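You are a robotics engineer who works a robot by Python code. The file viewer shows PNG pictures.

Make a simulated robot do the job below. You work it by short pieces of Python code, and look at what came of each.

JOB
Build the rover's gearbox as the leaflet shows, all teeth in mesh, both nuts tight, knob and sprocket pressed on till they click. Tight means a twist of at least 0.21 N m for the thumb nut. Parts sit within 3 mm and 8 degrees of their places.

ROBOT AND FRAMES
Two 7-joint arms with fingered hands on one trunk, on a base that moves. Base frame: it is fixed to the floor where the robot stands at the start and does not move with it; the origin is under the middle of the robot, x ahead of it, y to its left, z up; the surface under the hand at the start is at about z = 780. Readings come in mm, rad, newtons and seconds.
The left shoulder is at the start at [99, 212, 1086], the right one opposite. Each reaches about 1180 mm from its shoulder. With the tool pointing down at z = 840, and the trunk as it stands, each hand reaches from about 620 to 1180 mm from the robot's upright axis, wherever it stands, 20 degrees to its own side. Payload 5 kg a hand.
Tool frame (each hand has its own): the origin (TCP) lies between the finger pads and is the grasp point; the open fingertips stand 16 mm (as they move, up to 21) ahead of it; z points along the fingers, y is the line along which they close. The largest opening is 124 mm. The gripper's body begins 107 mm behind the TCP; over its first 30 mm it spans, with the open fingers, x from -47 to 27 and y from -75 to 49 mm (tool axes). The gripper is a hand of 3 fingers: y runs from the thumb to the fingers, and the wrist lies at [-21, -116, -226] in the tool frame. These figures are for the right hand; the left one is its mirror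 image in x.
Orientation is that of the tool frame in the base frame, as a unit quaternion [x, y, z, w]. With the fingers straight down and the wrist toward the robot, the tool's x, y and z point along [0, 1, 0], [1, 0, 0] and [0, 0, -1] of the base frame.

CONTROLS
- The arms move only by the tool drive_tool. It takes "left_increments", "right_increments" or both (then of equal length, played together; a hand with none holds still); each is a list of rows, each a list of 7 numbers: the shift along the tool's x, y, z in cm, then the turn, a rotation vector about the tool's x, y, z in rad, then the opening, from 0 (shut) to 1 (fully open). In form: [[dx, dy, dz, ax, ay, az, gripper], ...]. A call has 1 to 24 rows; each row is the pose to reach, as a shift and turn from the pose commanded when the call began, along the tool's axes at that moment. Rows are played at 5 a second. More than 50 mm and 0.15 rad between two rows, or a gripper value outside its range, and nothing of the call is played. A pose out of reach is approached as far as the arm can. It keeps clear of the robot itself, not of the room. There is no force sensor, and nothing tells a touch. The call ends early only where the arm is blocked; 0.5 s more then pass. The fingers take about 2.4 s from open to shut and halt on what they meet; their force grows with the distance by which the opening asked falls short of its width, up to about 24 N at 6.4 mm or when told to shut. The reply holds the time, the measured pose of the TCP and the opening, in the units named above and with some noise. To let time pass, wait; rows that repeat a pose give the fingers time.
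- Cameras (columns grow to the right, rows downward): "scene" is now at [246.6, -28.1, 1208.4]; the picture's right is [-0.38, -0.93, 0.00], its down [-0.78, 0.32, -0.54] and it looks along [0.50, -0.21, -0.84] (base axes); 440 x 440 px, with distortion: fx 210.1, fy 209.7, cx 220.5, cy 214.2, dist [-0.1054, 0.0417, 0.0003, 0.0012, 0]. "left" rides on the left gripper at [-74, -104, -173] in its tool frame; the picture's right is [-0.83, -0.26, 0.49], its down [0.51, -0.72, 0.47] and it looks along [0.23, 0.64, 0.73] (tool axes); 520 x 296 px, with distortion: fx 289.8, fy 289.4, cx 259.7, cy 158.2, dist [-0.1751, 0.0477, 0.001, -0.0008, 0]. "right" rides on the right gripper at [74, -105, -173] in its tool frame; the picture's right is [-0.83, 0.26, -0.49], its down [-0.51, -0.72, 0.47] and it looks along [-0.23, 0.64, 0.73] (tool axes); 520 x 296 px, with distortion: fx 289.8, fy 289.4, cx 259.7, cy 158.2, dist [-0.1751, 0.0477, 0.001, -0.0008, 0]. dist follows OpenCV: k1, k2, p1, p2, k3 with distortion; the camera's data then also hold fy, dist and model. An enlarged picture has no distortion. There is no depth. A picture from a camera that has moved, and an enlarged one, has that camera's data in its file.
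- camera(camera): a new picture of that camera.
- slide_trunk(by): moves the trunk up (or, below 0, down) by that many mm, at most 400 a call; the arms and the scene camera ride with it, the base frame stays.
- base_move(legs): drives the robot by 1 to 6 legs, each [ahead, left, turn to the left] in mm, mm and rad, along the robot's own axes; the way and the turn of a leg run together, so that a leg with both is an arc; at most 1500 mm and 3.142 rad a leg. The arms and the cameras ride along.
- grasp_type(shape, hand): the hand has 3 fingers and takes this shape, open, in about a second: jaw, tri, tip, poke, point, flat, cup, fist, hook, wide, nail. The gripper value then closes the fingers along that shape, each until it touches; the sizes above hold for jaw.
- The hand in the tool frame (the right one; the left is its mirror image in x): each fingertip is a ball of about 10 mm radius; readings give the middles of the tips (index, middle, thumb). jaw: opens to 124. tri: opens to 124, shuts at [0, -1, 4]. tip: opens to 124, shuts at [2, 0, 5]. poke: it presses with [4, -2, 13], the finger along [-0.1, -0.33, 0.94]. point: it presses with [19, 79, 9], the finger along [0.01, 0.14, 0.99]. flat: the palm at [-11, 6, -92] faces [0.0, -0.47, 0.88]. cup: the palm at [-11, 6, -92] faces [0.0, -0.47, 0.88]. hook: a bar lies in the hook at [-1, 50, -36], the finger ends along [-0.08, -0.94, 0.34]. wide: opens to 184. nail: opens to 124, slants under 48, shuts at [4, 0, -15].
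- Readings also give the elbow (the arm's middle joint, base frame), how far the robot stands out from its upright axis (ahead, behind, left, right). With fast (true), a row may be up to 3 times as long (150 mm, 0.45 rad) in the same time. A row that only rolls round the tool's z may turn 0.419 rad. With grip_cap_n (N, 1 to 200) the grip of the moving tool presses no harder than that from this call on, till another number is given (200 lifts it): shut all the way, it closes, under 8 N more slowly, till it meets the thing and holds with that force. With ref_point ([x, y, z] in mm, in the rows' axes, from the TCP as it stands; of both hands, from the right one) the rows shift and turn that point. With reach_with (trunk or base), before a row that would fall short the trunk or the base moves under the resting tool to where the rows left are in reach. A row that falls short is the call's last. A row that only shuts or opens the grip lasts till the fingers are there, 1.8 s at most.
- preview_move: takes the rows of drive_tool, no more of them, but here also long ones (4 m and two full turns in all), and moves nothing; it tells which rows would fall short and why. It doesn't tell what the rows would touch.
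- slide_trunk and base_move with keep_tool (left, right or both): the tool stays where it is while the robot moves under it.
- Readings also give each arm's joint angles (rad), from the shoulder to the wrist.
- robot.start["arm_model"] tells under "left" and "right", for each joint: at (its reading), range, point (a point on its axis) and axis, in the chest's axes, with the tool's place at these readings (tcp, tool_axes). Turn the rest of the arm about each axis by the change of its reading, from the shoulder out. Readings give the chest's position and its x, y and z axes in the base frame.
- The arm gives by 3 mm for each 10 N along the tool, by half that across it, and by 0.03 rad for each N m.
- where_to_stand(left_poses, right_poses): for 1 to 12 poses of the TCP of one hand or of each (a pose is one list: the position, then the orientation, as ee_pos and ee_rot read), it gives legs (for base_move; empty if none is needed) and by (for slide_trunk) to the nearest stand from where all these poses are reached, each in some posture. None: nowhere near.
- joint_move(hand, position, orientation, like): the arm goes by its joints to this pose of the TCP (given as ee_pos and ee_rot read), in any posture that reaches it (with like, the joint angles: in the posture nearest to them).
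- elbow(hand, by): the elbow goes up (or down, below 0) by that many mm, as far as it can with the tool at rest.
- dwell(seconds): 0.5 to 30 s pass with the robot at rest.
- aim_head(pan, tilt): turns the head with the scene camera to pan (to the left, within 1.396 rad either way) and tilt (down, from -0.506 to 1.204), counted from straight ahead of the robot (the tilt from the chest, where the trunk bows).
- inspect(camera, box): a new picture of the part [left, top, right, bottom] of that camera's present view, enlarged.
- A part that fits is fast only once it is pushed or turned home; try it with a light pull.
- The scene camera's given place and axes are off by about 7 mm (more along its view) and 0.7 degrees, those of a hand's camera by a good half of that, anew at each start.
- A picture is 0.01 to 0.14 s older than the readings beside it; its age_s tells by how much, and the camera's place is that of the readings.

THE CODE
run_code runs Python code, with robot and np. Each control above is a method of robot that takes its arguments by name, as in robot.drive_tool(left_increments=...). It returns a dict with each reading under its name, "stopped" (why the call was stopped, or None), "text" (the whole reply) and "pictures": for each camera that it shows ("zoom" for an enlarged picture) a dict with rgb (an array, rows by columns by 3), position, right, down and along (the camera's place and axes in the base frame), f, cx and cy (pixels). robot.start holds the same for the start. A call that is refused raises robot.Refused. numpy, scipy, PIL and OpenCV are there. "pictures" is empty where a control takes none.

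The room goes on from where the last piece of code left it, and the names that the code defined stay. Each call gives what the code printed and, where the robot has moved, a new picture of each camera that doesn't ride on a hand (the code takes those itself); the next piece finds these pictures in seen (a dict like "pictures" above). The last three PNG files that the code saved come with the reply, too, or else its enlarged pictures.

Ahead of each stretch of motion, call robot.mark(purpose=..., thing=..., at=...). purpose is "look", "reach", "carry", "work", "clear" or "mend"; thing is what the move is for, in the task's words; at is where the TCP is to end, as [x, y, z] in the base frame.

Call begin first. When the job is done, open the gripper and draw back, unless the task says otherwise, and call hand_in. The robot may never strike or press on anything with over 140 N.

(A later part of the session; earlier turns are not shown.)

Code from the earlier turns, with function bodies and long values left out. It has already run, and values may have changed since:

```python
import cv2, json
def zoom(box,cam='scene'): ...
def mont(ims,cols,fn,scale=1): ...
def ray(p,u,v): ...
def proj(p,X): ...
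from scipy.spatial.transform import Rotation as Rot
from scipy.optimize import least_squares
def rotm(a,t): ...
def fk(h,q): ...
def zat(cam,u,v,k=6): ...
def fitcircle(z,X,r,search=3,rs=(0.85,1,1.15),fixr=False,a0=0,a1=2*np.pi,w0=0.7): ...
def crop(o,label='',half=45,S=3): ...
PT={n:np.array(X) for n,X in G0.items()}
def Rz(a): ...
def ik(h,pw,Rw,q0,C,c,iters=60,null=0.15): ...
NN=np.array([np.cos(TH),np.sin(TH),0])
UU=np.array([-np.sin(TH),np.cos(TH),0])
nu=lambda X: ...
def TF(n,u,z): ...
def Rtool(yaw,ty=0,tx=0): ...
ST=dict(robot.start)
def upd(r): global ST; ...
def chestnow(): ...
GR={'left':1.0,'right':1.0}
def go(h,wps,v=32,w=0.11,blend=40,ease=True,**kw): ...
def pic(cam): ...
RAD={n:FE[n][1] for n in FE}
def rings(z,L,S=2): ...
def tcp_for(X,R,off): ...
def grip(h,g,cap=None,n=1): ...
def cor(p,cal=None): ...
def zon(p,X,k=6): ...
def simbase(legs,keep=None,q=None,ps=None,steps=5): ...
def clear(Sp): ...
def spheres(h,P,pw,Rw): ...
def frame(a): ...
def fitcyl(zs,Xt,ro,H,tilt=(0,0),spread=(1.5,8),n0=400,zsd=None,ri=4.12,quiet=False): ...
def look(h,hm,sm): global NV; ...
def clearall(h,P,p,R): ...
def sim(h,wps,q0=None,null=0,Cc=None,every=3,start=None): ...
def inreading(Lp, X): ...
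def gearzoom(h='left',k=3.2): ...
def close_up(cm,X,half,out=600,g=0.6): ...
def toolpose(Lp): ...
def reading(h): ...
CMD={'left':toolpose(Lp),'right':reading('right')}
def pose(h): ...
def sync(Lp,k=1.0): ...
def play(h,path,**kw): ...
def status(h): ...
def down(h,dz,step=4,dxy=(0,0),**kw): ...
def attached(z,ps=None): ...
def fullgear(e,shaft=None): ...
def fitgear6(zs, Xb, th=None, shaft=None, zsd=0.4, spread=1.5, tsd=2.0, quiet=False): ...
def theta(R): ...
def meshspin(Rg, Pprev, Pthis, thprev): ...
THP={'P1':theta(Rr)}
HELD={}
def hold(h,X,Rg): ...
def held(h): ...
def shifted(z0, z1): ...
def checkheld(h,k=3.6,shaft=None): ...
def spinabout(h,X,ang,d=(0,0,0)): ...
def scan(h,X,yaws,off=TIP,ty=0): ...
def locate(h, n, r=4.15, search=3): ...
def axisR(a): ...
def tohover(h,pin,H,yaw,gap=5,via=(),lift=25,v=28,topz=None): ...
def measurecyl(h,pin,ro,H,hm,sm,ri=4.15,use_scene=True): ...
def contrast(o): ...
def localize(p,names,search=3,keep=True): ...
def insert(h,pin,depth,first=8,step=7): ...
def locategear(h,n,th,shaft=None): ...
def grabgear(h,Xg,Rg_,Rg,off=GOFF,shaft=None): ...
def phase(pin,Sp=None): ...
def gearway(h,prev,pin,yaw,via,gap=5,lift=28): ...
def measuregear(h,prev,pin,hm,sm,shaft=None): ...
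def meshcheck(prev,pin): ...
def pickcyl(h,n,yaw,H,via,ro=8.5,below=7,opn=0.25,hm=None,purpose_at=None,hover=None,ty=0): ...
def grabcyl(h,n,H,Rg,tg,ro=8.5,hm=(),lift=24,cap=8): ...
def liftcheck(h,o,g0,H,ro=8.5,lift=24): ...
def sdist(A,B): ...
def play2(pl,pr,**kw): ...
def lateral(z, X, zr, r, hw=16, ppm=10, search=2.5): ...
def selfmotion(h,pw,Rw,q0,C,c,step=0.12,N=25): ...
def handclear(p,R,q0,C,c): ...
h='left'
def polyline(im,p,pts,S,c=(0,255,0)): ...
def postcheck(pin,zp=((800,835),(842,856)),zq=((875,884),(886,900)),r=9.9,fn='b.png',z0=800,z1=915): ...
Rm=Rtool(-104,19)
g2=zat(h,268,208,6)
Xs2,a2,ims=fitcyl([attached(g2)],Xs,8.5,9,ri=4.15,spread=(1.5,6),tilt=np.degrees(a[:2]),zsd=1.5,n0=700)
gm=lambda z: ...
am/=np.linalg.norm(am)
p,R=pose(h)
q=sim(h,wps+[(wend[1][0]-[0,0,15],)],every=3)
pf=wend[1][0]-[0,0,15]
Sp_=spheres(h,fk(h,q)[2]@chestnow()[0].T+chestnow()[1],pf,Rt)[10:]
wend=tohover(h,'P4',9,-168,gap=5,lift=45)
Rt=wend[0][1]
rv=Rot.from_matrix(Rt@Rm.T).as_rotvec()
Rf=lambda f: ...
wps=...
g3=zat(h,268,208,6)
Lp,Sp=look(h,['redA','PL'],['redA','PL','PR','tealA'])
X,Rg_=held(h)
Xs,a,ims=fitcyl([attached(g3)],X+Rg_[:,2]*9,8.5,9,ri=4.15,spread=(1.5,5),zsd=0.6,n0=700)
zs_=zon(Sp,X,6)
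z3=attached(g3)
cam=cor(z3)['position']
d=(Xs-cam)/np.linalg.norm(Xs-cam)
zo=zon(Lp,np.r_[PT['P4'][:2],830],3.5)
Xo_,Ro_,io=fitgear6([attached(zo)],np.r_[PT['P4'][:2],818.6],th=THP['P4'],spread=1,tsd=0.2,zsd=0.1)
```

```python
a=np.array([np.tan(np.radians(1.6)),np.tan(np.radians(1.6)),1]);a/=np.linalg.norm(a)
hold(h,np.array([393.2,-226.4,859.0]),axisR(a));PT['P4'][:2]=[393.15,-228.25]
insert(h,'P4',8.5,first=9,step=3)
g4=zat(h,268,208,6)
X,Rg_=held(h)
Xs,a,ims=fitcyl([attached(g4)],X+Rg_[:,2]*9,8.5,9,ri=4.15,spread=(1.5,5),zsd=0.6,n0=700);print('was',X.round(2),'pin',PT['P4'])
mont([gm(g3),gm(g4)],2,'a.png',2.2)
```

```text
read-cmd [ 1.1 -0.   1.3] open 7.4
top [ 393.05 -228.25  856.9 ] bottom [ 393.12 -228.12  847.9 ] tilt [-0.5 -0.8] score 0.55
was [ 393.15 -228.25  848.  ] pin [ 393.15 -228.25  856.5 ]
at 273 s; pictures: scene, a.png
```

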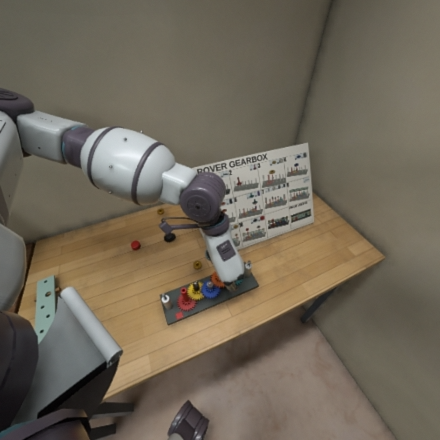

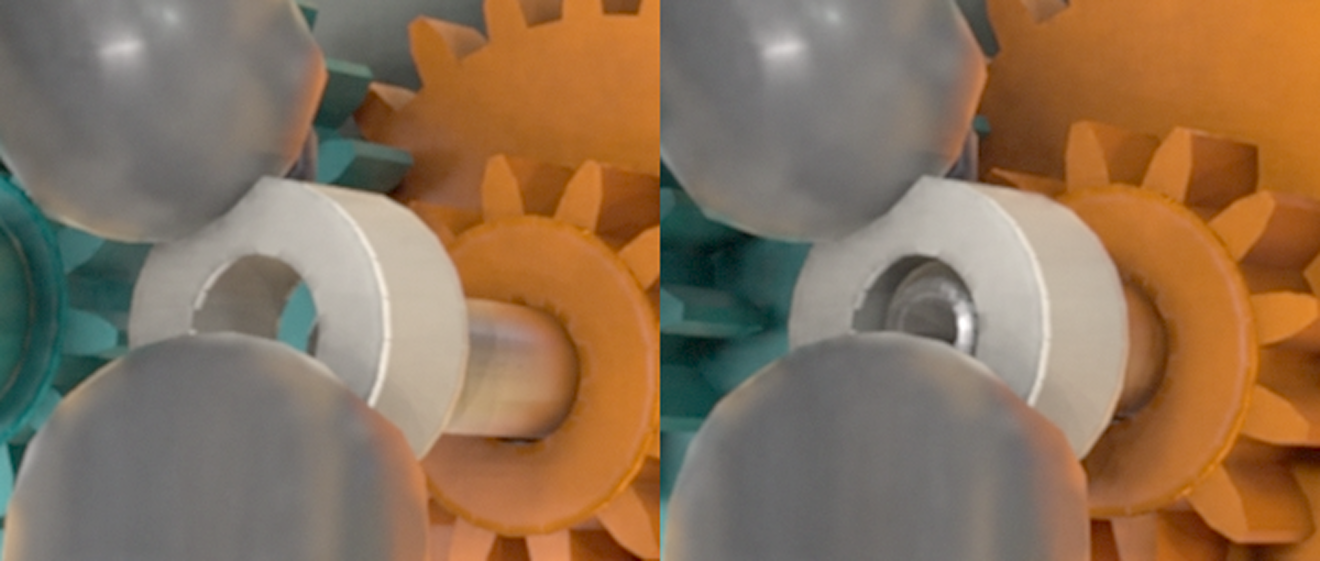

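```python
robot.mark(purpose='clear',thing='white spacer',at=[float(x) for x in pose(h)[0]+[0,0,70]])
grip(h,0.2,cap=200)
Lp,Sp=look(h,['redA','PL'],[]);sync(Lp)
Xs,a,ims=fitcyl([zon(Lp,np.r_[PT['P4'][:2],842],6)],np.r_[PT['P4'][:2],845.5],8.5,9,ri=4.15,spread=(0.6,2),zsd=3,n0=500)
mont(ims,1,'a.png')
for k in('hA','hB','hC','hD','hE','hF','hG'): print(k,(PT[k]@NN).round(1),(PT[k]@UU).round(1),PT[k][2])
for k in('PL','P1','P2','P3','P4','P5','PR'): print(k,(PT[k]@NN).round(1),(PT[k]@UU).round(1))
```

```text
left open 25.5 [[-5.0, 23.1, -15.4], [12.8, -3.9, -56.6], [-3.1, -22.5, -15.8]] [392.5, -235.4, 850.3] t 274.6
l67 delta [-0.1  -0.17  0.17  0.47 -0.27  0.53] {'redA': 0.19, 'PL': 0.17} dropped []
sync [-0.05 -0.18  0.59] [ 0.09  0.13 -0.05]
top [ 393.31 -227.95  845.58] bottom [ 393.   -228.33  836.59] tilt [2.  2.4] score 0.742
hA 648.1 368.0 794.8996555108404
hB 599.2 354.6 794.9166198620393
hC 561.6 364.6 794.8995833519407
hD 527.8 345.8 794.8991917718246
hE 490.3 355.8 794.9039379463092
hF 456.5 337.0 794.895803150146
hG 405.7 338.1 794.899336108641
PL 426.9 22.4
P1 419.3 -27.9
P2 433.8 -63.9
P3 419.3 -99.8
P4 433.9 -135.5
P5 419.3 -171.6
PR 427.1 -221.9
at 275 s; pictures: scene, c.png, a.png
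```

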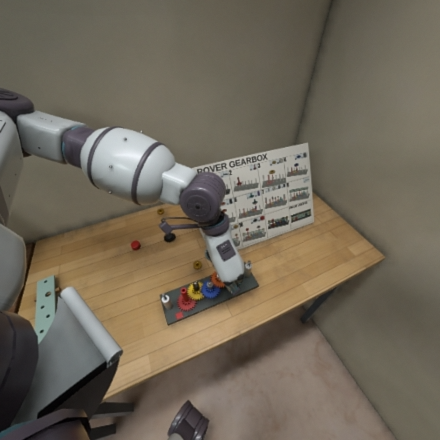

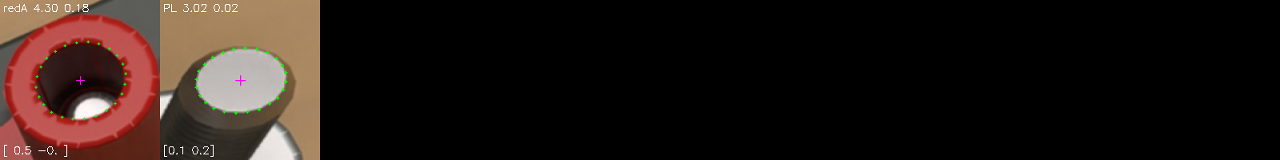

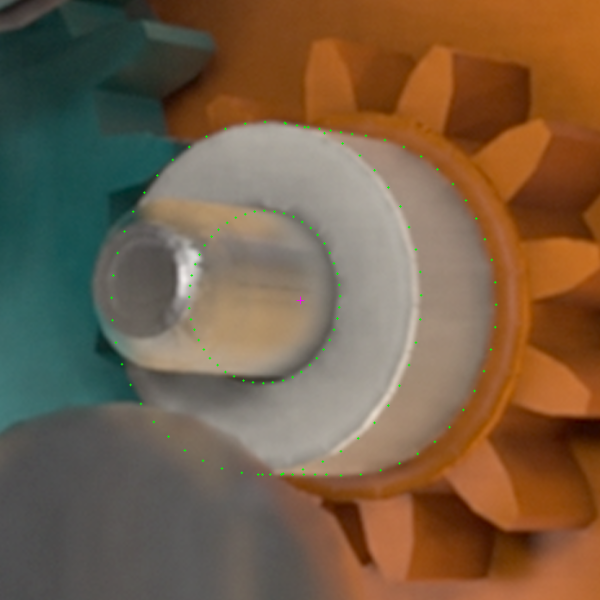

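```python
def chest(n,u,hd,dz):
    return Rz(hd)@rotm([0,1,0],0.634-0.001*dz), Rz(hd)@np.array([83.5-0.185*dz,0,1094+dz])+n*NN+u*UU
Pc=(PT['hA']+PT['hG'])/2;Pd=(PT['PL']+PT['PR'])/2
qn=np.array([2.2,0.6,-1.5,2.0,2.1,-1.2,-0.9])
def reach(pw,Rw,C,c,q0=qn):
    q,e,m,P=ik('left',pw,Rw,q0,C,c,iters=50,null=0.1);cl=clearall('left',P,pw,Rw)
    return e,m,min(v.min() for k,v in cl.items() if k!='cam'),cl['cam'][0],q,P
def yawrange(X,C,c,y0=-140):
    out=[]
    e,m,cl,cm,q0,P=reach(X,Rtool(y0),C,c)
    if e>1: return (0,0)
    for sg in(1,-1):
        q=q0.copy();y=y0
        while abs(y-y0)<260:
            R=Rtool(y+sg*10);q,e,m,P=ik('left',X,R,q,C,c,iters=14,null=0.05)
            if e>1 or m<0.02 or min(v.min() for v in clear(spheres('left',P,X,R)).values())<15: break
            y+=sg*10
        out.append(y)
    return tuple(out)
import itertools,time as _t
t0=_t.time()
for n,u,hd,dz in itertools.product((30,-60,-150),(40,130),(-0.22,-0.5),(0,143)):
    C,c=chest(n,u,hd,dz);s=''
    for nm,pw,yaw in(('pick',np.r_[Pc[:2],798],-83),('place',np.r_[Pd[:2],857],-180),('nut1',np.r_[PT['nut1'][:2],796],-100)):
        e,m,cl,cm,q,P=reach(pw,Rtool(yaw),C,c);s+=' %s e%d m%.2f c%d cam%d|'%(nm,e,m,cl,cm)
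    print((n,u,hd,dz),s,yawrange(np.r_[PT['PL'][:2],875],C,c),yawrange(np.r_[PT['PR'][:2],875],C,c))
print(_t.time()-t0)
```

```text
(30, 40, -0.22, 0)  pick e0 m0.27 c130 cam49| place e0 m0.38 c89 cam-16| nut1 e0 m0.67 c-42 cam29| (-110, -220) (-10, -220)
(30, 40, -0.22, 143)  pick e0 m0.42 c136 cam57| place e0 m0.44 c89 cam-4| nut1 e0 m0.70 c-42 cam31| (-80, -290) (-20, -250)
(30, 40, -0.5, 0)  pick e0 m0.20 c136 cam53| place e0 m0.34 c89 cam-10| nut1 e0 m0.73 c-42 cam39| (-140, -230) (-30, -230)
(30, 40, -0.5, 143)  pick e0 m0.34 c136 cam57| place e0 m0.45 c89 cam0| nut1 e0 m0.86 c-42 cam43| (-110, -300) (-30, -300)
(30, 130, -0.22, 0)  pick e0 m0.18 c113 cam57| place e0 m0.39 c89 cam-15| nut1 e0 m0.61 c-42 cam35| (-90, -220) (-10, -210)
(30, 130, -0.22, 143)  pick e0 m0.34 c136 cam57| place e0 m0.43 c89 cam-5| nut1 e0 m0.55 c-42 cam35| (-50, -290) (-20, -210)
(30, 130, -0.5, 0)  pick e0 m0.09 c136 cam57| place e0 m0.43 c89 cam-9| nut1 e0 m0.75 c-42 cam44| (-120, -230) (-20, -220)
(30, 130, -0.5, 143)  pick e0 m0.24 c136 cam57| place e0 m0.50 c89 cam-1| nut1 e0 m0.87 c-42 cam45| (-100, -310) (-30, -250)
(-60, 40, -0.22, 0)  pick e0 m0.48 c111 cam43| place e0 m0.28 c89 cam-20| nut1 e0 m0.59 c-42 cam12| (-60, -200) (-10, -200)
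(-60, 40, -0.22, 143)  pick e0 m0.63 c136 cam50| place e0 m0.35 c89 cam-2| nut1 e0 m0.50 c-42 cam18| (0, -270) (-10, -220)
(-60, 40, -0.5, 0)  pick e0 m0.39 c136 cam50| place e0 m0.33 c89 cam-20| nut1 e0 m0.64 c-42 cam21| (-90, -200) (-20, -210)
(-60, 40, -0.5, 143)  pick e0 m0.53 c136 cam57| place e0 m0.42 c89 cam-3| nut1 e0 m0.75 c-42 cam26| (-70, -230) (-20, -240)
(-60, 130, -0.22, 0)  pick e0 m0.40 c93 cam50| place e0 m0.28 c89 cam-20| nut1 e0 m0.46 c-42 cam16| (-10, -210) (0, -200)
(-60, 130, -0.22, 143)  pick e0 m0.55 c136 cam55| place e0 m0.34 c89 cam-3| nut1 e0 m0.31 c-42 cam22| (-10, -280) (-10, -210)
(-60, 130, -0.5, 0)  pick e0 m0.29 c136 cam57| place e0 m0.33 c89 cam-20| nut1 e0 m0.67 c-42 cam26| (-80, -210) (-20, -210)
(-60, 130, -0.5, 143)  pick e0 m0.44 c136 cam57| place e0 m0.41 c89 cam-4| nut1 e0 m0.77 c-42 cam30| (-10, -250) (-10, -230)
(-150, 40, -0.22, 0)  pick e0 m0.71 c96 cam31| place e0 m0.18 c89 cam-14| nut1 e4 m0.20 c-37 cam7| (0, -190) (0, -190)
(-150, 40, -0.22, 143)  pick e0 m0.87 c135 cam41| place e0 m0.26 c89 cam5| nut1 e52 m0.30 c-20 cam16| (10, -210) (0, -210)
(-150, 40, -0.5, 0)  pick e0 m0.60 c136 cam45| place e0 m0.23 c89 cam-20| nut1 e0 m0.54 c-42 cam4| (-40, -190) (-10, -200)
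(-150, 40, -0.5, 143)  pick e0 m0.75 c136 cam54| place e0 m0.32 c89 cam1| nut1 e0 m0.41 c-42 cam17| (10, -210) (0, -220)
(-150, 130, -0.22, 0)  pick e0 m0.63 c89 cam44| place e0 m0.18 c89 cam-14| nut1 e29 m0.25 c-20 cam12| (0, -190) (10, -190)
(-150, 130, -0.22, 143)  pick e0 m0.80 c129 cam48| place e0 m0.25 c89 cam5| nut1 e75 m0.27 c-20 cam3| (0, -210) (10, -190)
(-150, 130, -0.5, 0)  pick e0 m0.51 c128 cam51| place e0 m0.23 c89 cam-20| nut1 e0 m0.58 c-42 cam8| (-10, -190) (-10, -190)
(-150, 130, -0.5, 143)  pick e0 m0.66 c136 cam57| place e0 m0.32 c89 cam0| nut1 e15 m0.37 c-25 cam26| (0, -220) (0, -210)
16.14423394203186
at 275 s; pictures: none, as the robot has not moved
```

```python
def leg_to(n,u,hd):
    x,y,h0=ST['robot x, y, heading'];d=TF(n,u,0)-[x,y,0];t=hd-h0;v=Rz(-(h0+t/2))@d;k=t/(2*np.sin(t/2)) if abs(t)>1e-3 else 1
    return [float(v[0]*k),float(v[1]*k),float(t)]
leg=leg_to(-60,130,-0.45);print(leg)
p,R=pose(h);C,c=chestnow();ql,e,m,P=ik(h,p+[0,0,85],R,ST['left_joint angles'],C,c,iters=30,null=0);print(e,m)
Q_,(C2,c2)=simbase([leg],q={'left':ql})
p,R,P,A=fk('left',Q_['left']);st0=(C2@p+c2,C2@R)
dpl=PT['hA']-PT['hG'];ang=np.degrees(np.arctan2(dpl@UU,dpl@NN));print(ang)
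Rg=Rtool(ang-90);tgP=np.r_[Pc[:2],798.5]
wps=[(tgP+[0,0,70],Rg),(tgP,),(tgP+[0,0,100],),(TF(470,130,925),Rtool(-130)),(np.r_[Pd[:2],925],Rtool(-180)),(np.r_[Pd[:2],857],)]
q=sim('left',wps,q0=Q_['left'],Cc=(C2,c2),start=st0)
```

```text
[-73.31811516166333, -54.60679820669565, 0.853]
1.1236890929499857e-13 0.04896609738266422
[ 12. 135.] -1.13  | l [457. -64. 935.] E[ 679.  365. 1253.] {'wall': 119} | r [ -68. -509. 1531.] E[-567. -156. 1318.] {}
[ -6. 139.] -0.96  | l [466.  18. 935.] E[ 612.  478. 1253.] {} | r [  25. -510. 1531.] E[-527. -247. 1318.] {}
[-25. 139.] -0.79  | l [462. 100. 935.] E[ 527.  579. 1253.] {} | r [ 116. -495. 1531.] E[-472. -329. 1318.] {}
[-43. 136.] -0.62  | l [443. 180. 935.] E[ 426.  663. 1253.] {} | r [ 203. -465. 1531.] E[-404. -401. 1318.] {}
[-60. 130.] -0.45  | l [411. 256. 935.] E[ 313.  729. 1253.] {} | r [ 284. -420. 1531.] E[-325. -461. 1318.] {}
7.048302169000656
0 [419. 263. 930.] err 0 marg 0.07 [ 2.32  1.33 -1.99  2.44  1.7  -1.04 -0.84] E [ 304.  735. 1249.] {'cam': (51, 0)}
3 [471. 306. 900.] err 0 marg 0.22 [ 2.27  1.44 -2.02  2.29  1.77 -0.93 -0.85] E [ 257.  759. 1231.] {'cam': (56, 0)}
6 [523. 350. 866.] err 0 marg 0.38 [ 2.21  1.49 -2.05  2.13  1.88 -0.79 -0.84] E [ 235.  769. 1221.] {'cam': (57, 0)}
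9 [527. 353. 844.] err 0 marg 0.41 [ 2.19  1.48 -2.07  2.1   1.89 -0.74 -0.86] E [ 240.  767. 1219.] {'cam': (57, 0)}
12 [516. 310. 904.] err 0 marg 0.36 [ 2.26  1.42 -2.01  2.15  1.95 -0.87 -0.88] E [ 265.  756. 1231.] {'cam': (57, 0)}
15 [494. 222. 914.] err 0 marg 0.36 [ 2.24  1.21 -1.98  2.15  2.04 -0.91 -1.02] E [ 352.  702. 1248.] {'cam': (54, 0)}
18 [471. 135. 924.] err 0 marg 0.41 [ 2.21  0.97 -1.93  2.11  2.13 -0.98 -1.15] E [ 434.  622. 1259.] {'cam': (49, 0)}
21 [455.  50. 925.] err 0 marg 0.51 [ 2.17  0.72 -1.87  2.    2.19 -1.08 -1.32] E [ 497.  519. 1258.] {'cam': (41, 0)}
24 [439. -35. 925.] err 0 marg 0.62 [ 2.14  0.47 -1.82  1.85  2.24 -1.22 -1.49] E [ 533.  403. 1251.] {'cam': (29, 0)}
27 [ 427. -100.  894.] err 0 marg 0.64 [ 2.08  0.27 -1.82  1.69  2.23 -1.33 -1.66] E [ 540.  309. 1227.] {'cam': (25, 0)}
29 [ 427. -100.  857.] err 0 marg 0.66 [ 2.04  0.26 -1.85  1.67  2.19 -1.3  -1.68] E [ 539.  304. 1207.] {'cam': (29, 0)}
min {'leaf': 90, 'leaf2': 146, 'wall': 243, 'side': 522, 'low': 151, 'cam': 23} margin 0.07 err 0.0
at 275 s; pictures: none, as the robot has not moved
```

```python
p,R=pose(h)
go(h,[(p+[0,0,50],R),(TF(490,-130,950),Rtool(-155))],v=26)
robot.mark(purpose='reach',thing='top plate',at=[float(x) for x in tgP])
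Q_,_=simbase([leg])
upd(robot.base_move(legs=[leg]))
upd(robot.aim_head(pan=0.12,tilt=0.88))
for hh in('left','right'): CMD[hh]=reading(hh);status(hh)
print(ST['robot x, y, heading'],nu(np.r_[ST['robot x, y, heading'][:2],0]),ST['chest position'])
Lp,Sp=look('left',[],['redA','PL','PR','tealA','hG'])
mont([Sp['rgb']],1,'a.png',2);mont([Lp['rgb']],1,'b.png',2)
```

```text
left cmd [ 449.  -235.3  950. ] read-cmd [ 1.5 -0.1  1.9] nu [ 490. -130.] yaw -155.0 tilt [-0.  0.] open 25.3 q [ 2.313  1.503 -1.955  2.297  2.03  -1.054 -1.011] E [ 702.  329. 1229.] {'cam': (48, 0)} t 276.6
[ 12. 135.] -1.13  | l [513. -42. 951.] E[ 641.  447. 1229.] {} | r [ -68. -509. 1531.] E[-567. -157. 1318.] {}
[ -6. 139.] -0.96  | l [517.  49. 951.] E[ 561.  553. 1229.] {} | r [  25. -510. 1531.] E[-527. -248. 1318.] {}
[-25. 139.] -0.79  | l [507. 140. 951.] E[ 464.  644. 1229.] {} | r [ 116. -495. 1531.] E[-472. -330. 1318.] {}
[-43. 136.] -0.62  | l [481. 227. 951.] E[ 354.  716. 1229.] {} | r [ 204. -465. 1531.] E[-404. -402. 1318.] {}
[-60. 130.] -0.45  | l [440. 309. 951.] E[ 232.  769. 1229.] {} | r [ 285. -420. 1531.] E[-324. -462. 1318.] {}
left cmd [498.3 201.2 951.7] read-cmd [0. 0. 0.] nu [441.3 306.6] yaw -105.9 tilt [0.36 0.03] open 25.3 q [ 2.311  1.504 -1.953  2.3    2.026 -1.049 -1.   ] E [ 231.  769. 1229.] {'cam': (46, 0)} t 280.6
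right cmd [ 182.5 -474.6 1530. ] read-cmd [0. 0. 0.] nu [ 283.1 -422.4] yaw -12.6 tilt [-0.04 46.89] open 123.8 q [ 1.784  2.077 -0.417  2.271 -1.641  0.689 -2.438] E [-326. -462. 1319.] {'cam': (56, 0)} t 280.6
[-27.3, 138.6, -0.449] [-57. 129.   0.] [22.2, 116.0, 1235.9]
s68 delta [-0.03  0.   -0.1  -0.04 -0.07  0.03] {'redA': 0.03, 'PL': 0.03, 'tealA': 0.04, 'hG': 0.09} dropped ['PR']
at 281 s; pictures: scene, c.png, a.png, b.png
```

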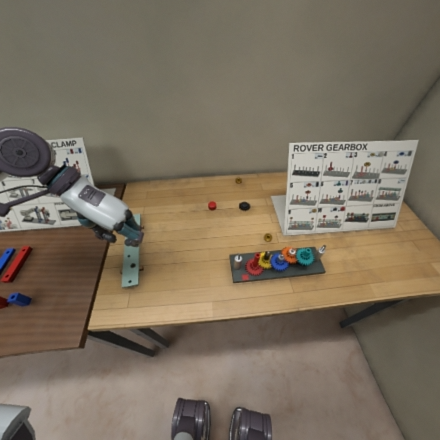

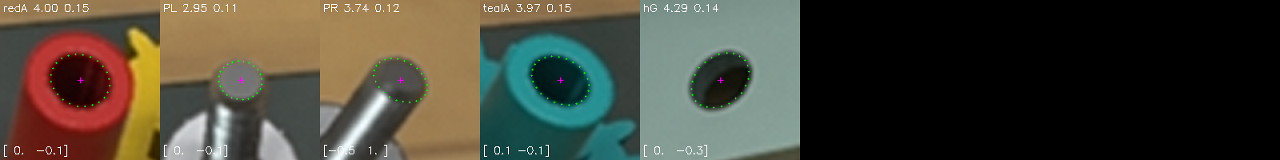

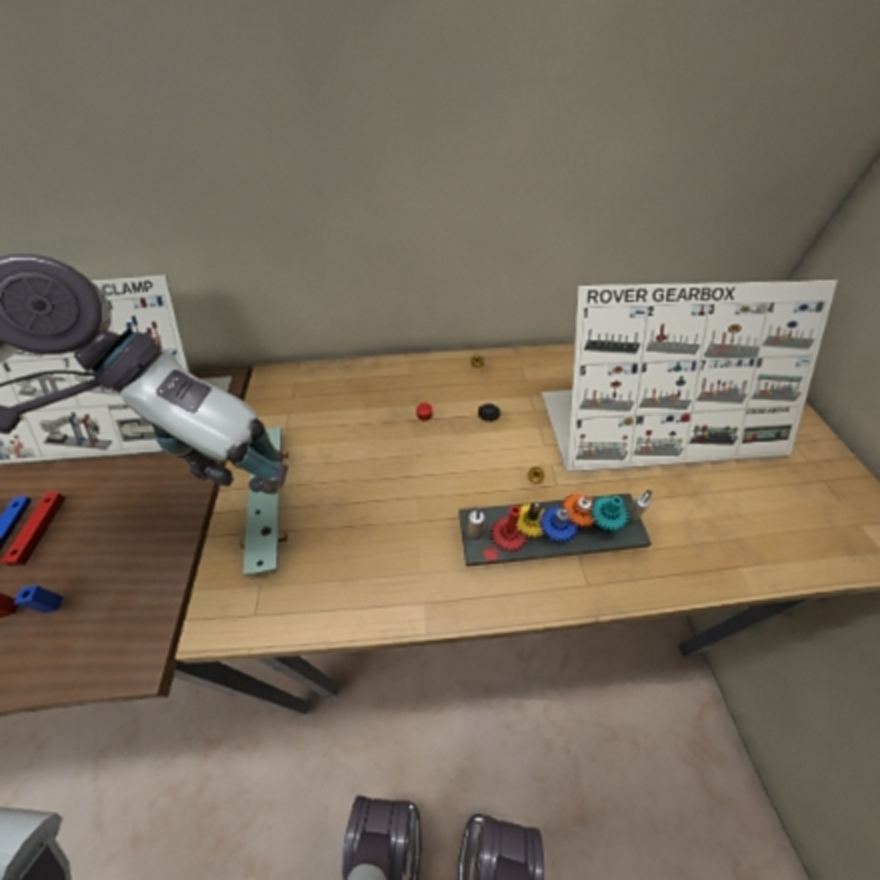

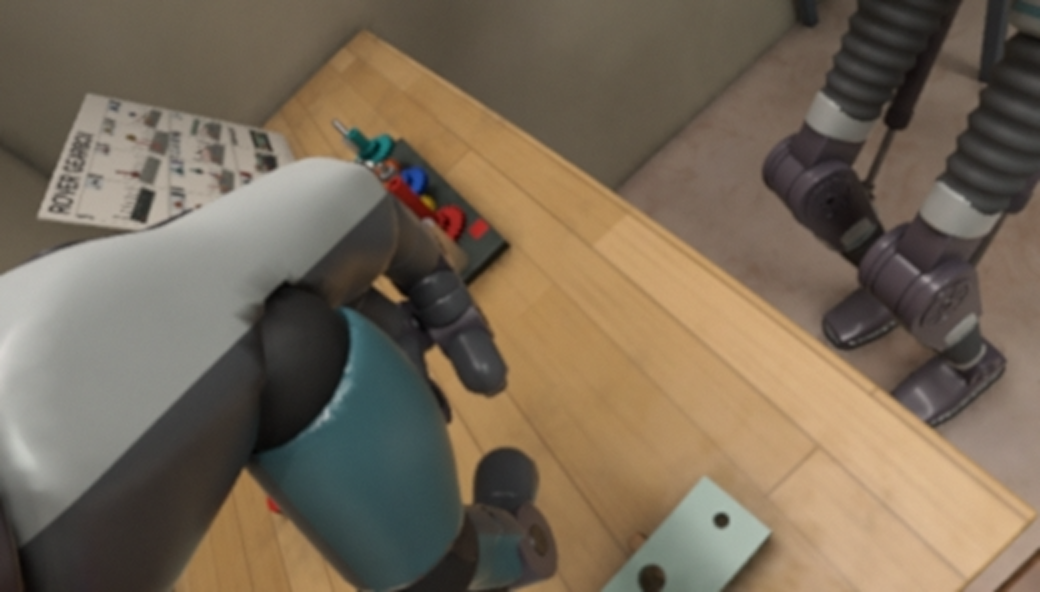

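```python
za=zoom([226,218,332,294]);zb=zoom([284,203,340,236]);zc=zoom([340,198,398,230]);zd=zoom([340,180,404,210])
mont([za['rgb']],1,'a.png',3)
mont([zb['rgb'],zc['rgb']],1,'b.png',2.6)
print(za['rgb'].shape,zb['rgb'].shape)
# plate outline
zp=zon(Sp,np.r_[(PT['hG'][:2]*0.7+PT['hF'][:2]*0.3),795],6);p_=cor(zp)
ax=dpl/np.linalg.norm(dpl);ax[2]=0;lat=np.array([-ax[1],ax[0],0])
ga,gl=np.meshgrid(np.arange(-35,70,0.125),np.arange(40,-40,-0.125));Pp=np.r_[PT['hG'][:2],795.1]+ga[...,None]*ax+gl[...,None]*lat
uv=proj(p_,Pp.reshape(-1,3)).reshape(*ga.shape,2).astype(np.float32);im=cv2.remap(zp['rgb'],uv[...,0],uv[...,1],cv2.INTER_CUBIC)
for v in range(-40,41,5): cv2.line(im,(0,int((40-v)*8)),(10 if v%10 else 25,int((40-v)*8)),(255,0,0),1)
for v in range(-35,70,5): cv2.line(im,(int((v+35)*8),0),(int((v+35)*8),10 if v%10 else 25),(255,0,0),1)
mont([im],1,'c.png')
```

```text
(440, 440, 3) (440, 440, 3)
at 281 s; pictures: a.png, c.png
```

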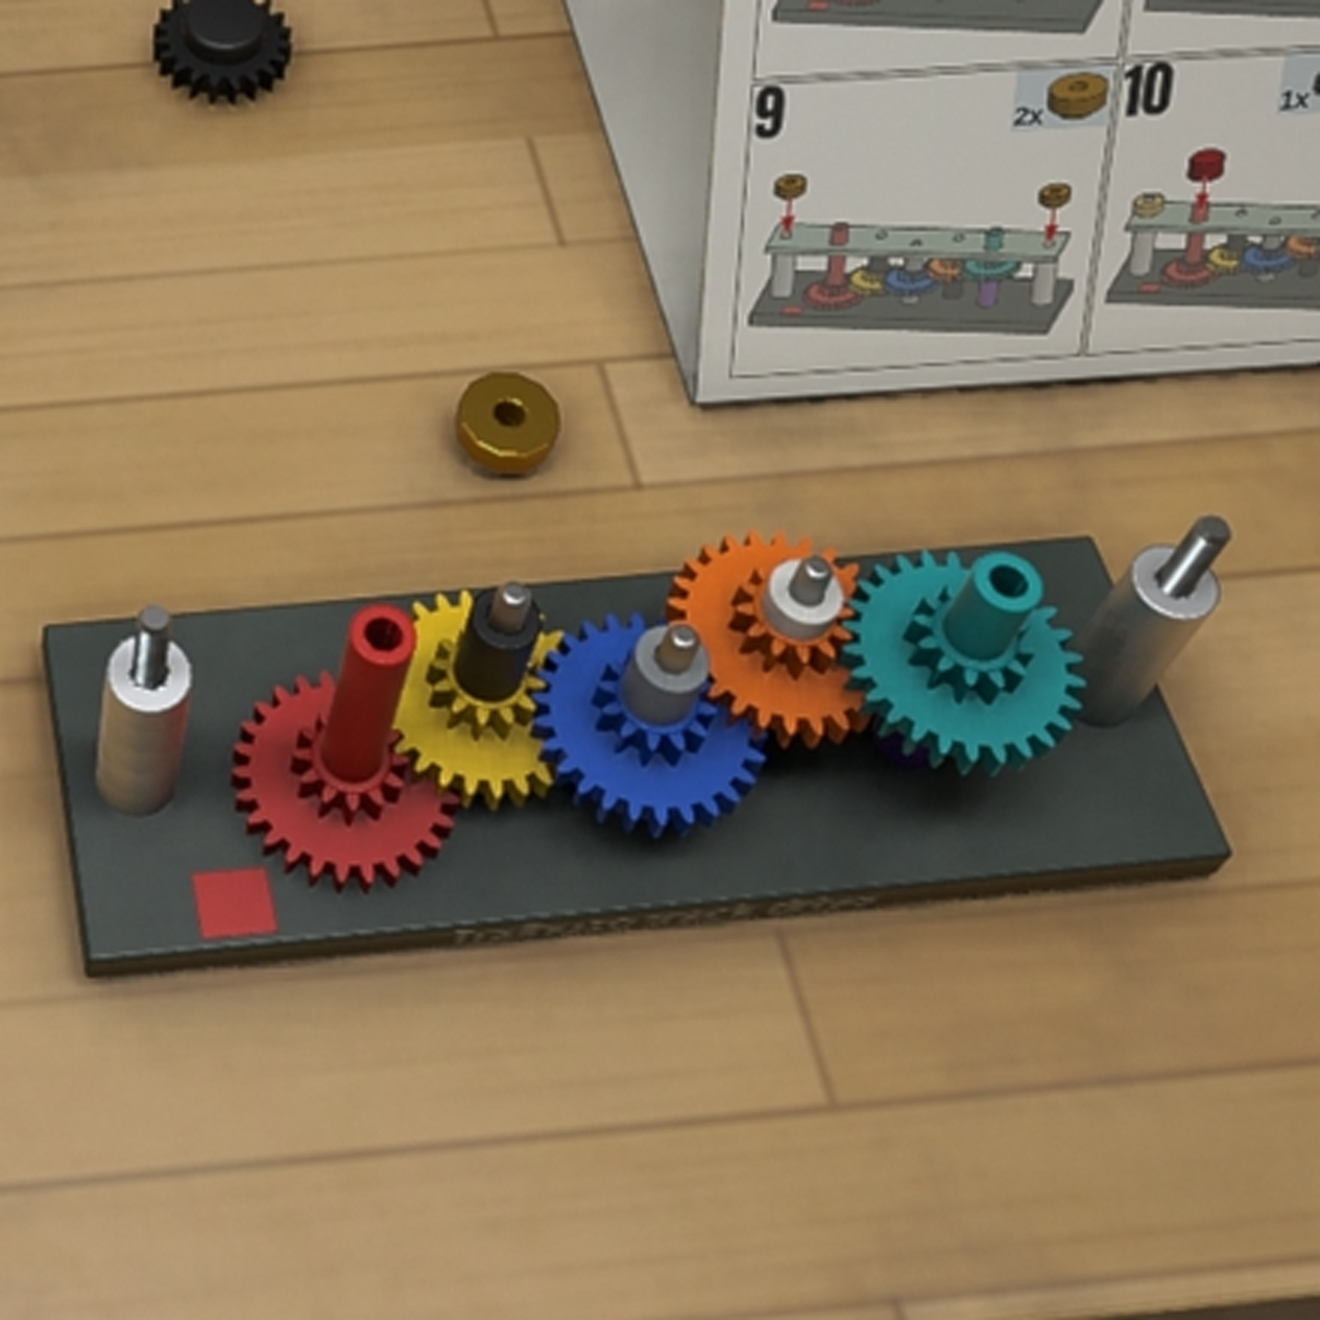

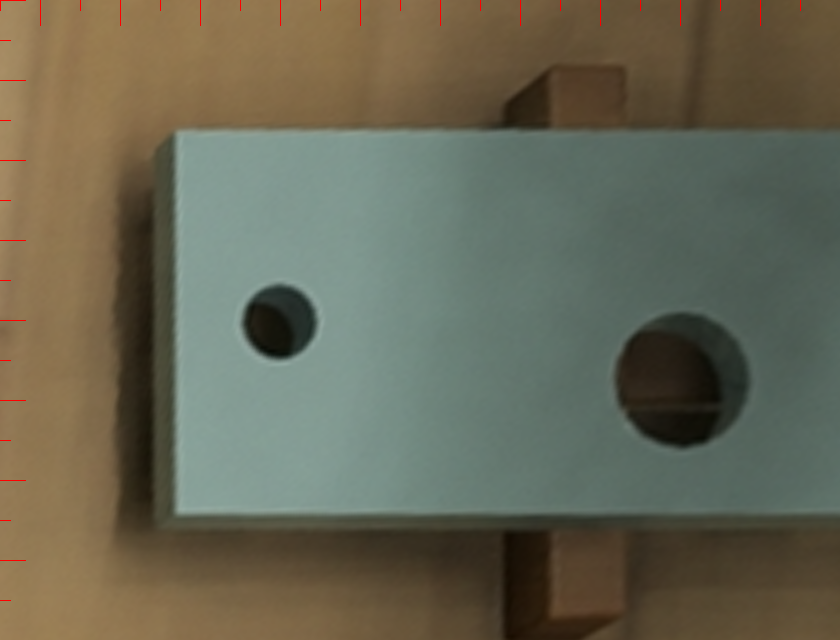

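```python
upd(robot.grasp_type(shape='jaw',hand='left'));GR[h]=1.0
tgP=np.r_[Pc[:2],797.8]
wps=[(tgP+[0,0,75],Rg,0.58),(tgP+[0,0,30],Rg)]
q=sim(h,wps+[(tgP,)])
go(h,wps,v=28)
RAD.update(hA=4.5,hC=4.5,hD=4.5,hE=4.5,hG=4.5,hB=8.35,hF=8.35)
Lp,Sp=look(h,['hG','hF','hE','hD'],['redA','PL','tealA']);sync(Lp)
mont([Lp['rgb']],1,'a.png',2);print(ST['left_fingertips'],ST['left_opening'])
```

```text
0 [449. 311. 945.] err 0 marg 0.23 [ 2.3   1.5  -1.96  2.28  2.01 -1.03 -0.99] E [ 231.  769. 1229.] {'cam': (48, 0)}
3 [498. 337. 900.] err 0 marg 0.33 [ 2.25  1.51 -2.01  2.18  1.94 -0.89 -0.9 ] E [ 227.  770. 1223.] {'cam': (57, 0)}
6 [527. 353. 832.] err 0 marg 0.42 [ 2.17  1.47 -2.08  2.09  1.89 -0.72 -0.88] E [ 243.  764. 1217.] {'cam': (57, 0)}
8 [527. 353. 798.] err 0 marg 0.45 [ 2.12  1.44 -2.11  2.06  1.89 -0.65 -0.92] E [ 256.  758. 1213.] {'cam': (57, 0)}
min {'leaf': 426, 'leaf2': 142, 'wall': 280, 'side': 938, 'low': 136, 'cam': 48} margin 0.23 err 0.0
left cmd [592.  227.5 827.8] read-cmd [-1.7 -0.1 -1.5] nu [526.9 353. ] yaw -83.0 tilt [0. 0.] open 72.4 q [ 2.1    1.478 -2.018  2.091  1.887 -0.719 -0.888] E [ 241.  765. 1214.] {'cam': (56, 0)} t 284.4
l69 delta [-0.99 -0.01 -0.37  0.1  -0.89  0.66] {'hG': 0.07, 'hF': 0.03, 'hE': 0.01, 'hD': 0.09} dropped []
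s69 delta [-0.03  0.01  0.   -0.01 -0.03  0.03] {'redA': 0.02, 'PL': 0.03, 'tealA': 0.04} dropped []
sync [-1.08 -0.29 -1.33] [-0.3   0.08 -0.15]
[[-8.5, 44.3, 4.7], [16.3, 46.0, 4.9], [-0.4, -46.8, 4.0]] 72.4
at 284 s; pictures: scene, c.png, a.png
```

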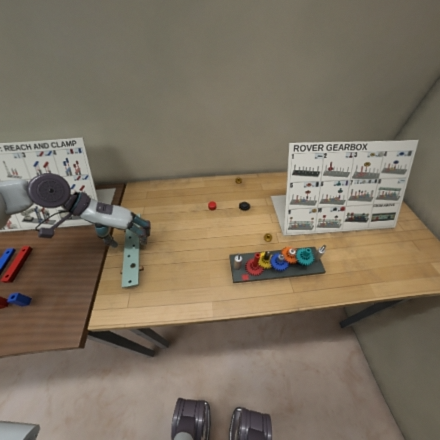

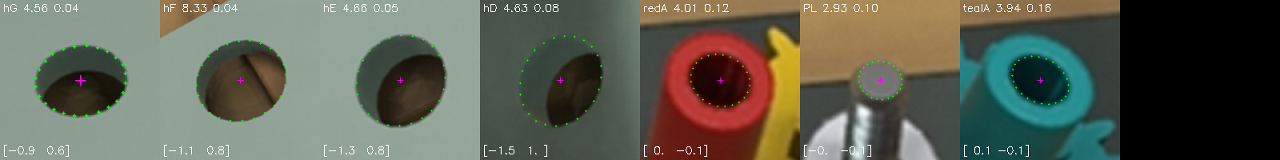

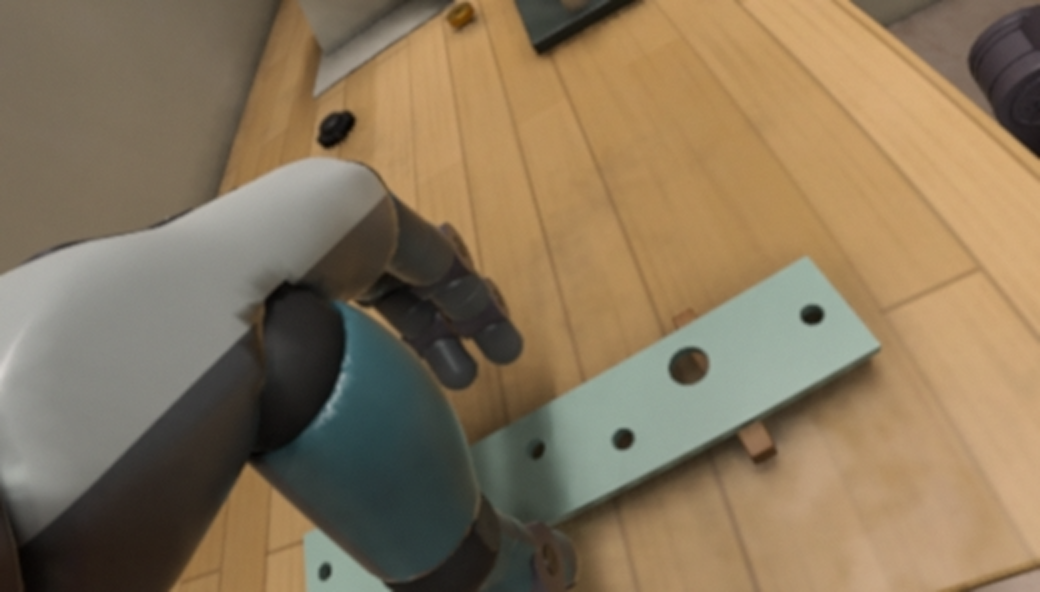

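```python
t2=tcp_for(np.r_[Pc[:2],793.1],Rg,(1.0,-0.8,4.5));print(t2)
go(h,[(t2+[0,0,14],Rg),(t2,)],v=10,blend=8)
grip(h,0,cap=16,n=2);g0=pic(h)
robot.mark(purpose='carry',thing='top plate',at=[float(x) for x in np.r_[Pd[:2],856]])
# plate model: holes in the plate's own frame (origin mid of top face, x toward hA)
HN=['hG','hF','hE','hD','hC','hB','hA']
Rp0=np.stack([ax,lat,[0,0,1]],1);Xp0=np.r_[Pc[:2],795.0]
HP={k:Rp0.T@(np.r_[PT[k][:2],795.0]-Xp0) for k in HN};print({k:v.round(2) for k,v in HP.items()})
hold(h,Xp0,Rp0)
down(h,-12,4);g1=pic(h)
mont([g0['rgb'],g1['rgb']],1,'a.png',2)
```

```text
[590.93859184 226.84101791 797.6       ]
left cmd [590.9 226.8 797.6] read-cmd [-1.6  0.1  1.8] nu [526.  352.1] yaw -83.0 tilt [0. 0.] open 72.4 q [ 2.107  1.447 -2.096  2.066  1.871 -0.653 -0.897] E [ 254.  759. 1213.] {'cam': (56, 0)} t 285.8
left open 41.7 [[-7.7, 28.8, 4.8], [16.5, 29.0, 5.7], [0.1, -34.0, 4.2]] [589.5, 226.9, 799.8] t 287.8
{'hG': array([-122.15,   -0.  ,    0.  ]), 'hF': array([-71.87,  -7.31,   0.  ]), 'hE': array([-35.94,   7.21,   0.  ]), 'hD': array([ 0.04, -7.32,  0.  ]), 'hC': array([35.9 ,  7.17,  0.  ]), 'hB': array([71.93, -7.29,  0.  ]), 'hA': array([122.15,  -0.  ,   0.  ])}
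cmd [590.9 226.8 809.6] read-cmd [-0.2 -0.3  0. ] open 41.5
at 289 s; pictures: scene, a.png
```

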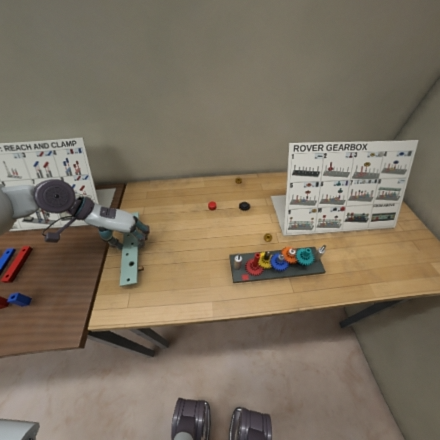

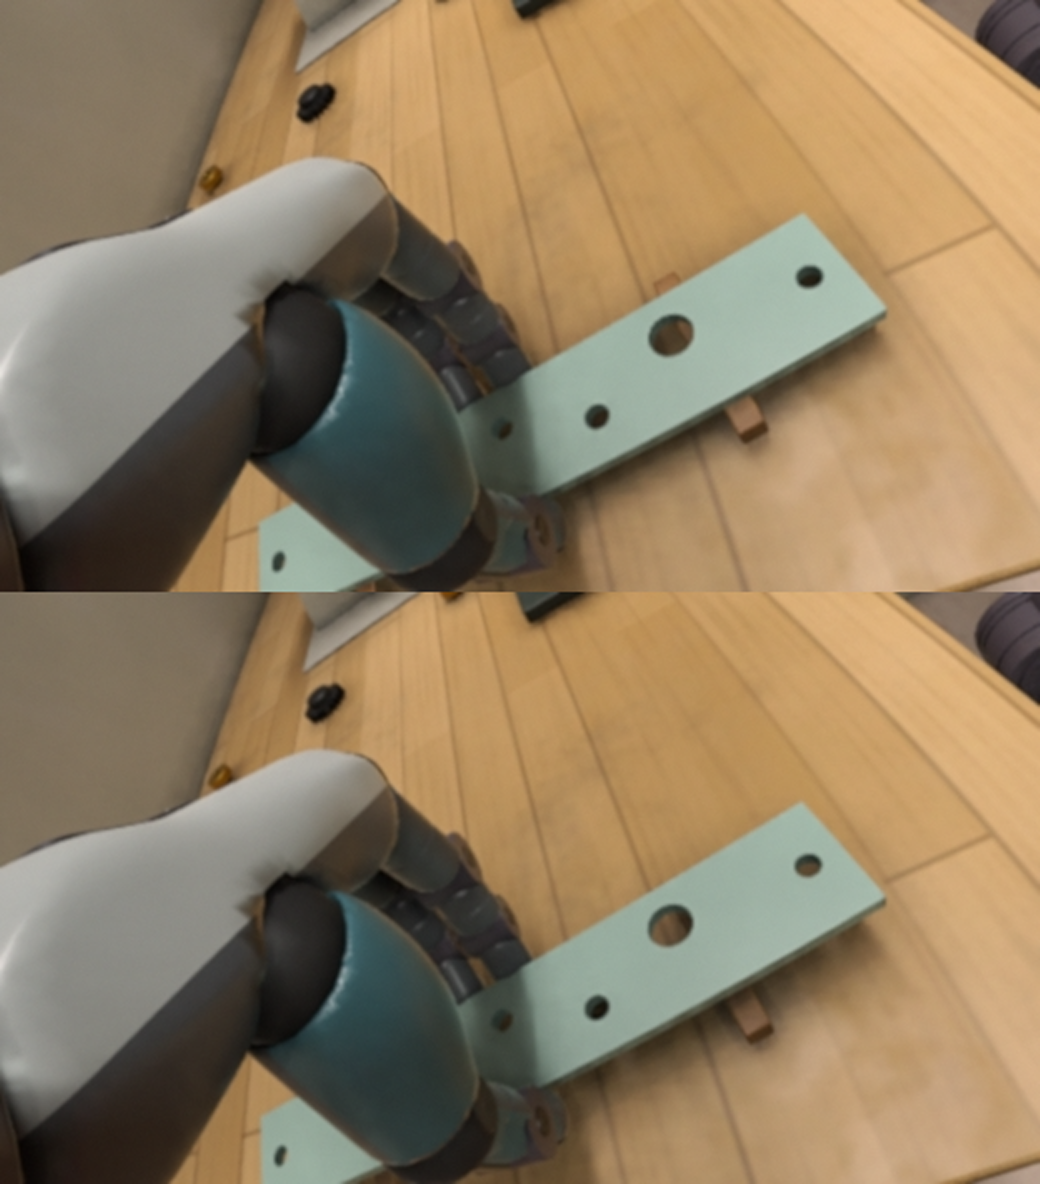

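```python
HM={'hG':(-122.15,0),'hF':(-71.9,-7.28),'hE':(-35.93,7.22),'hD':(0,-7.28),'hC':(35.93,7.22),'hB':(71.9,-7.28),'hA':(122.15,0)}
HP={k:np.r_[v,0.] for k,v in HM.items()};RAD.update(hA=4.55,hC=4.6,hD=4.6,hE=4.6,hG=4.55,hB=8.33,hF=8.33)
def fitplate(views,X,Rp,search=2.5,att=False,fn='c.png',prior=(3,3,3,0.03,0.03,0.03)):
    Z=[]
    for p,names in views:
        for k in names:
            z=zon(p,X+Rp@HP[k],6)
            if z is None: continue
            if att and p['cam']!='scene': z=attached(z)
            Z.append((k,z))
    X0,R0=X.copy(),Rp.copy();x=np.zeros(6)
    for it in range(2):
        O=[]
        for k,z in Z:
            o=fitcircle(z,X+Rp@HP[k],RAD[k],search=search if it==0 else 0.8,rs=(1,));o['n']=k
            o['ok']=abs(o['r']-RAD[k])<(0.35 if it else 0.6) and o['rms']<0.22;O.append(o)
        G=[o for o in O if o['ok']]
        def un(x): return X0+x[:3],Rot.from_rotvec(x[3:]/100).as_matrix()@R0
        def res(x):
            Xx,Rx=un(x);out=[]
            for o in G:
                oo,d=ray(cor(o['z']),o['u'],o['v']);Y=Xx+Rx@HP[o['n']]-oo;out.append((Y-d*(Y@d))/0.15)
            return np.r_[np.concatenate(out),x/(np.array(prior)*[1,1,1,100,100,100])]
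        f=least_squares(res,x,loss='soft_l1',f_scale=1.5);x=f.x;X,Rp=un(x);r=res(x)
    print('plate',X.round(2),'yaw',np.degrees(np.arctan2(Rp[:,0]@UU,Rp[:,0]@NN)).round(2),'pitch,roll',np.degrees(Rp[2,:2]).round(2),'moved',x.round(2))
    print({o['z']['cam'][0]+o['n']:round(float(np.linalg.norm(r[3*i:3*i+3])*.15),2) for i,o in enumerate(G)},'dropped',[o['z']['cam'][0]+o['n'] for o in O if not o['ok']])
    mont([cv2.resize(crop(o,'%s %.2f %.2f'%(o['n'],o['r'],o['rms']),half=int(np.ptp(o['ring'],axis=0).max()*0.8)+3,S=3),(200,200)) for o in O],7,fn)
    return X,Rp
Lp,Sp=look(h,[],['redA','PL','tealA'])
X,Rp=held(h)
X1,R1=fitplate([(Lp,['hG','hF','hE','hD','hA']),(Sp,['hG','hF','hE'])],X,Rp,search=3.5,att=True);hold(h,X1,R1)
```

```text
s70 delta [-0.01 -0.    0.03  0.01 -0.03 -0.01] {'redA': 0.06, 'PL': 0.09, 'tealA': 0.04} dropped []
plate [591.76 228.52 807.06] yaw 7.29 pitch,roll [-0.48  0.58] moved [-0.26  0.99  0.06  1.09  0.74  0.42]
{'lhG': 0.49, 'lhF': 0.3, 'lhE': 0.26, 'lhD': 0.16, 'lhA': 0.05, 'shG': 0.64, 'shF': 0.51, 'shE': 0.34} dropped []
at 289 s; pictures: c.png
```

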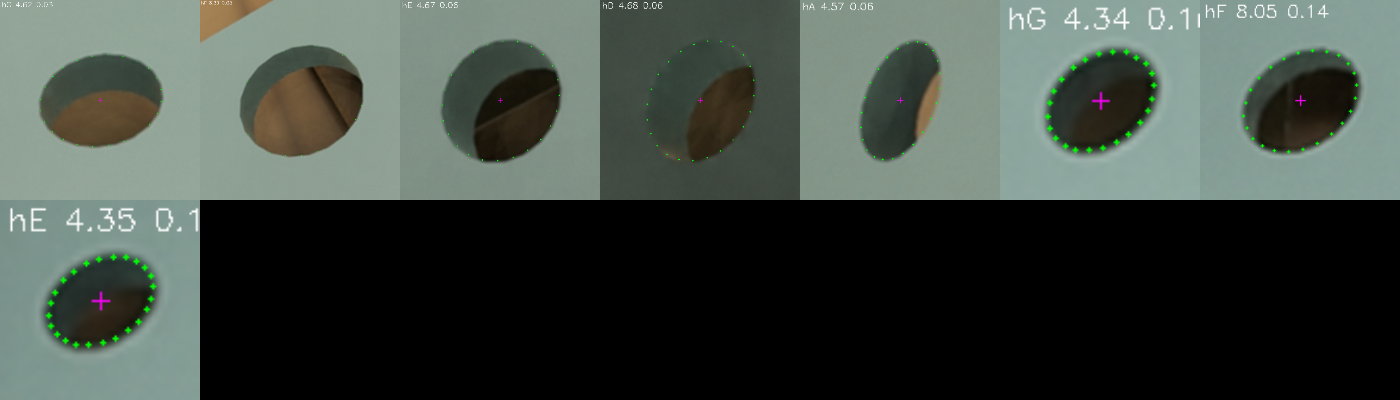

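```python
def platepose(ztop,dxy=(0,0),dyaw=0):
    d=PT['PR']-PT['PL'];d[2]=0;d/=np.linalg.norm(d);Rt_=Rz(dyaw)@np.stack([d,[-d[1],d[0],0],[0,0,1]],1)
    Rtool_=Rt_@HELD[h][1].T;return np.r_[Pd[:2]+dxy,ztop]-Rtool_@HELD[h][0],Rtool_
tg,Rt=platepose(883.5);p,R=pose(h);rv=Rot.from_matrix(Rt@R.T).as_rotvec();Rf=lambda f:Rot.from_rotvec(rv*f).as_matrix()@R
print(np.degrees(rv))
wps=[(p+[0,0,60],R),(TF(495,250,925),Rf(0.25)),(np.r_[tg[:2]+30*UU[:2],925],Rf(0.97)),(tg+[0,0,18],Rt),(tg,)]
q=sim(h,wps)
go(h,wps,v=26,w=0.09,blend=40)
Lp,Sp=look(h,[],['knob','nut2'])
mont([Lp['rgb']],1,'a.png',2.5);mont([zoom([226,208,332,294])['rgb']],1,'b.png',2.5)
```

```text
[ -0.82610012   0.21200296 -97.23430825]
0 [526. 352. 824.] err 0 marg 0.43 [ 2.13  1.47 -2.07  2.09  1.88 -0.7  -0.88] E [ 245.  763. 1216.] {'cam': (57, 0)}
3 [513. 309. 893.] err 0 marg 0.37 [ 2.22  1.42 -2.    2.15  1.95 -0.86 -0.91] E [ 266.  754. 1228.] {'cam': (57, 0)}
6 [490. 229. 925.] err 0 marg 0.36 [ 2.23  1.23 -1.95  2.16  2.06 -0.95 -1.04] E [ 343.  708. 1246.] {'cam': (51, 0)}
9 [472. 145. 925.] err 0 marg 0.41 [ 2.2   0.99 -1.91  2.11  2.14 -1.01 -1.19] E [ 427.  629. 1253.] {'cam': (47, 0)}
12 [454.  61. 925.] err 0 marg 0.50 [ 2.16  0.75 -1.86  2.01  2.19 -1.11 -1.35] E [ 492.  529. 1253.] {'cam': (39, 0)}
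15 [435. -24. 925.] err 0 marg 0.63 [ 2.13  0.49 -1.82  1.87  2.24 -1.24 -1.52] E [ 530.  414. 1247.] {'cam': (28, 0)}
18 [425. -99. 897.] err 0 marg 0.63 [ 2.08  0.28 -1.81  1.7   2.23 -1.34 -1.66] E [ 540.  313. 1225.] {'cam': (25, 0)}
19 [425. -99. 886.] err 0 marg 0.65 [ 2.06  0.28 -1.82  1.7   2.22 -1.33 -1.67] E [ 540.  311. 1218.] {'cam': (26, 0)}
min {'leaf': 104, 'leaf2': 152, 'wall': 245, 'side': 524, 'low': 162, 'cam': 24} margin 0.35 err 0.0
left cmd [ 392.7 -190.8  886. ] read-cmd [-0.6 -1.4 -0.9] nu [425.2 -99.1] yaw 179.8 tilt [0.48 0.58] open 40.9 q [ 2.07   0.276 -1.822  1.695  2.22  -1.321 -1.669] E [ 540.  310. 1220.] {'cam': (26, 0)} t 294.0
s71 no landmark ['knob', 'nut2']
at 294 s; pictures: scene, c.png, a.png, b.png
```

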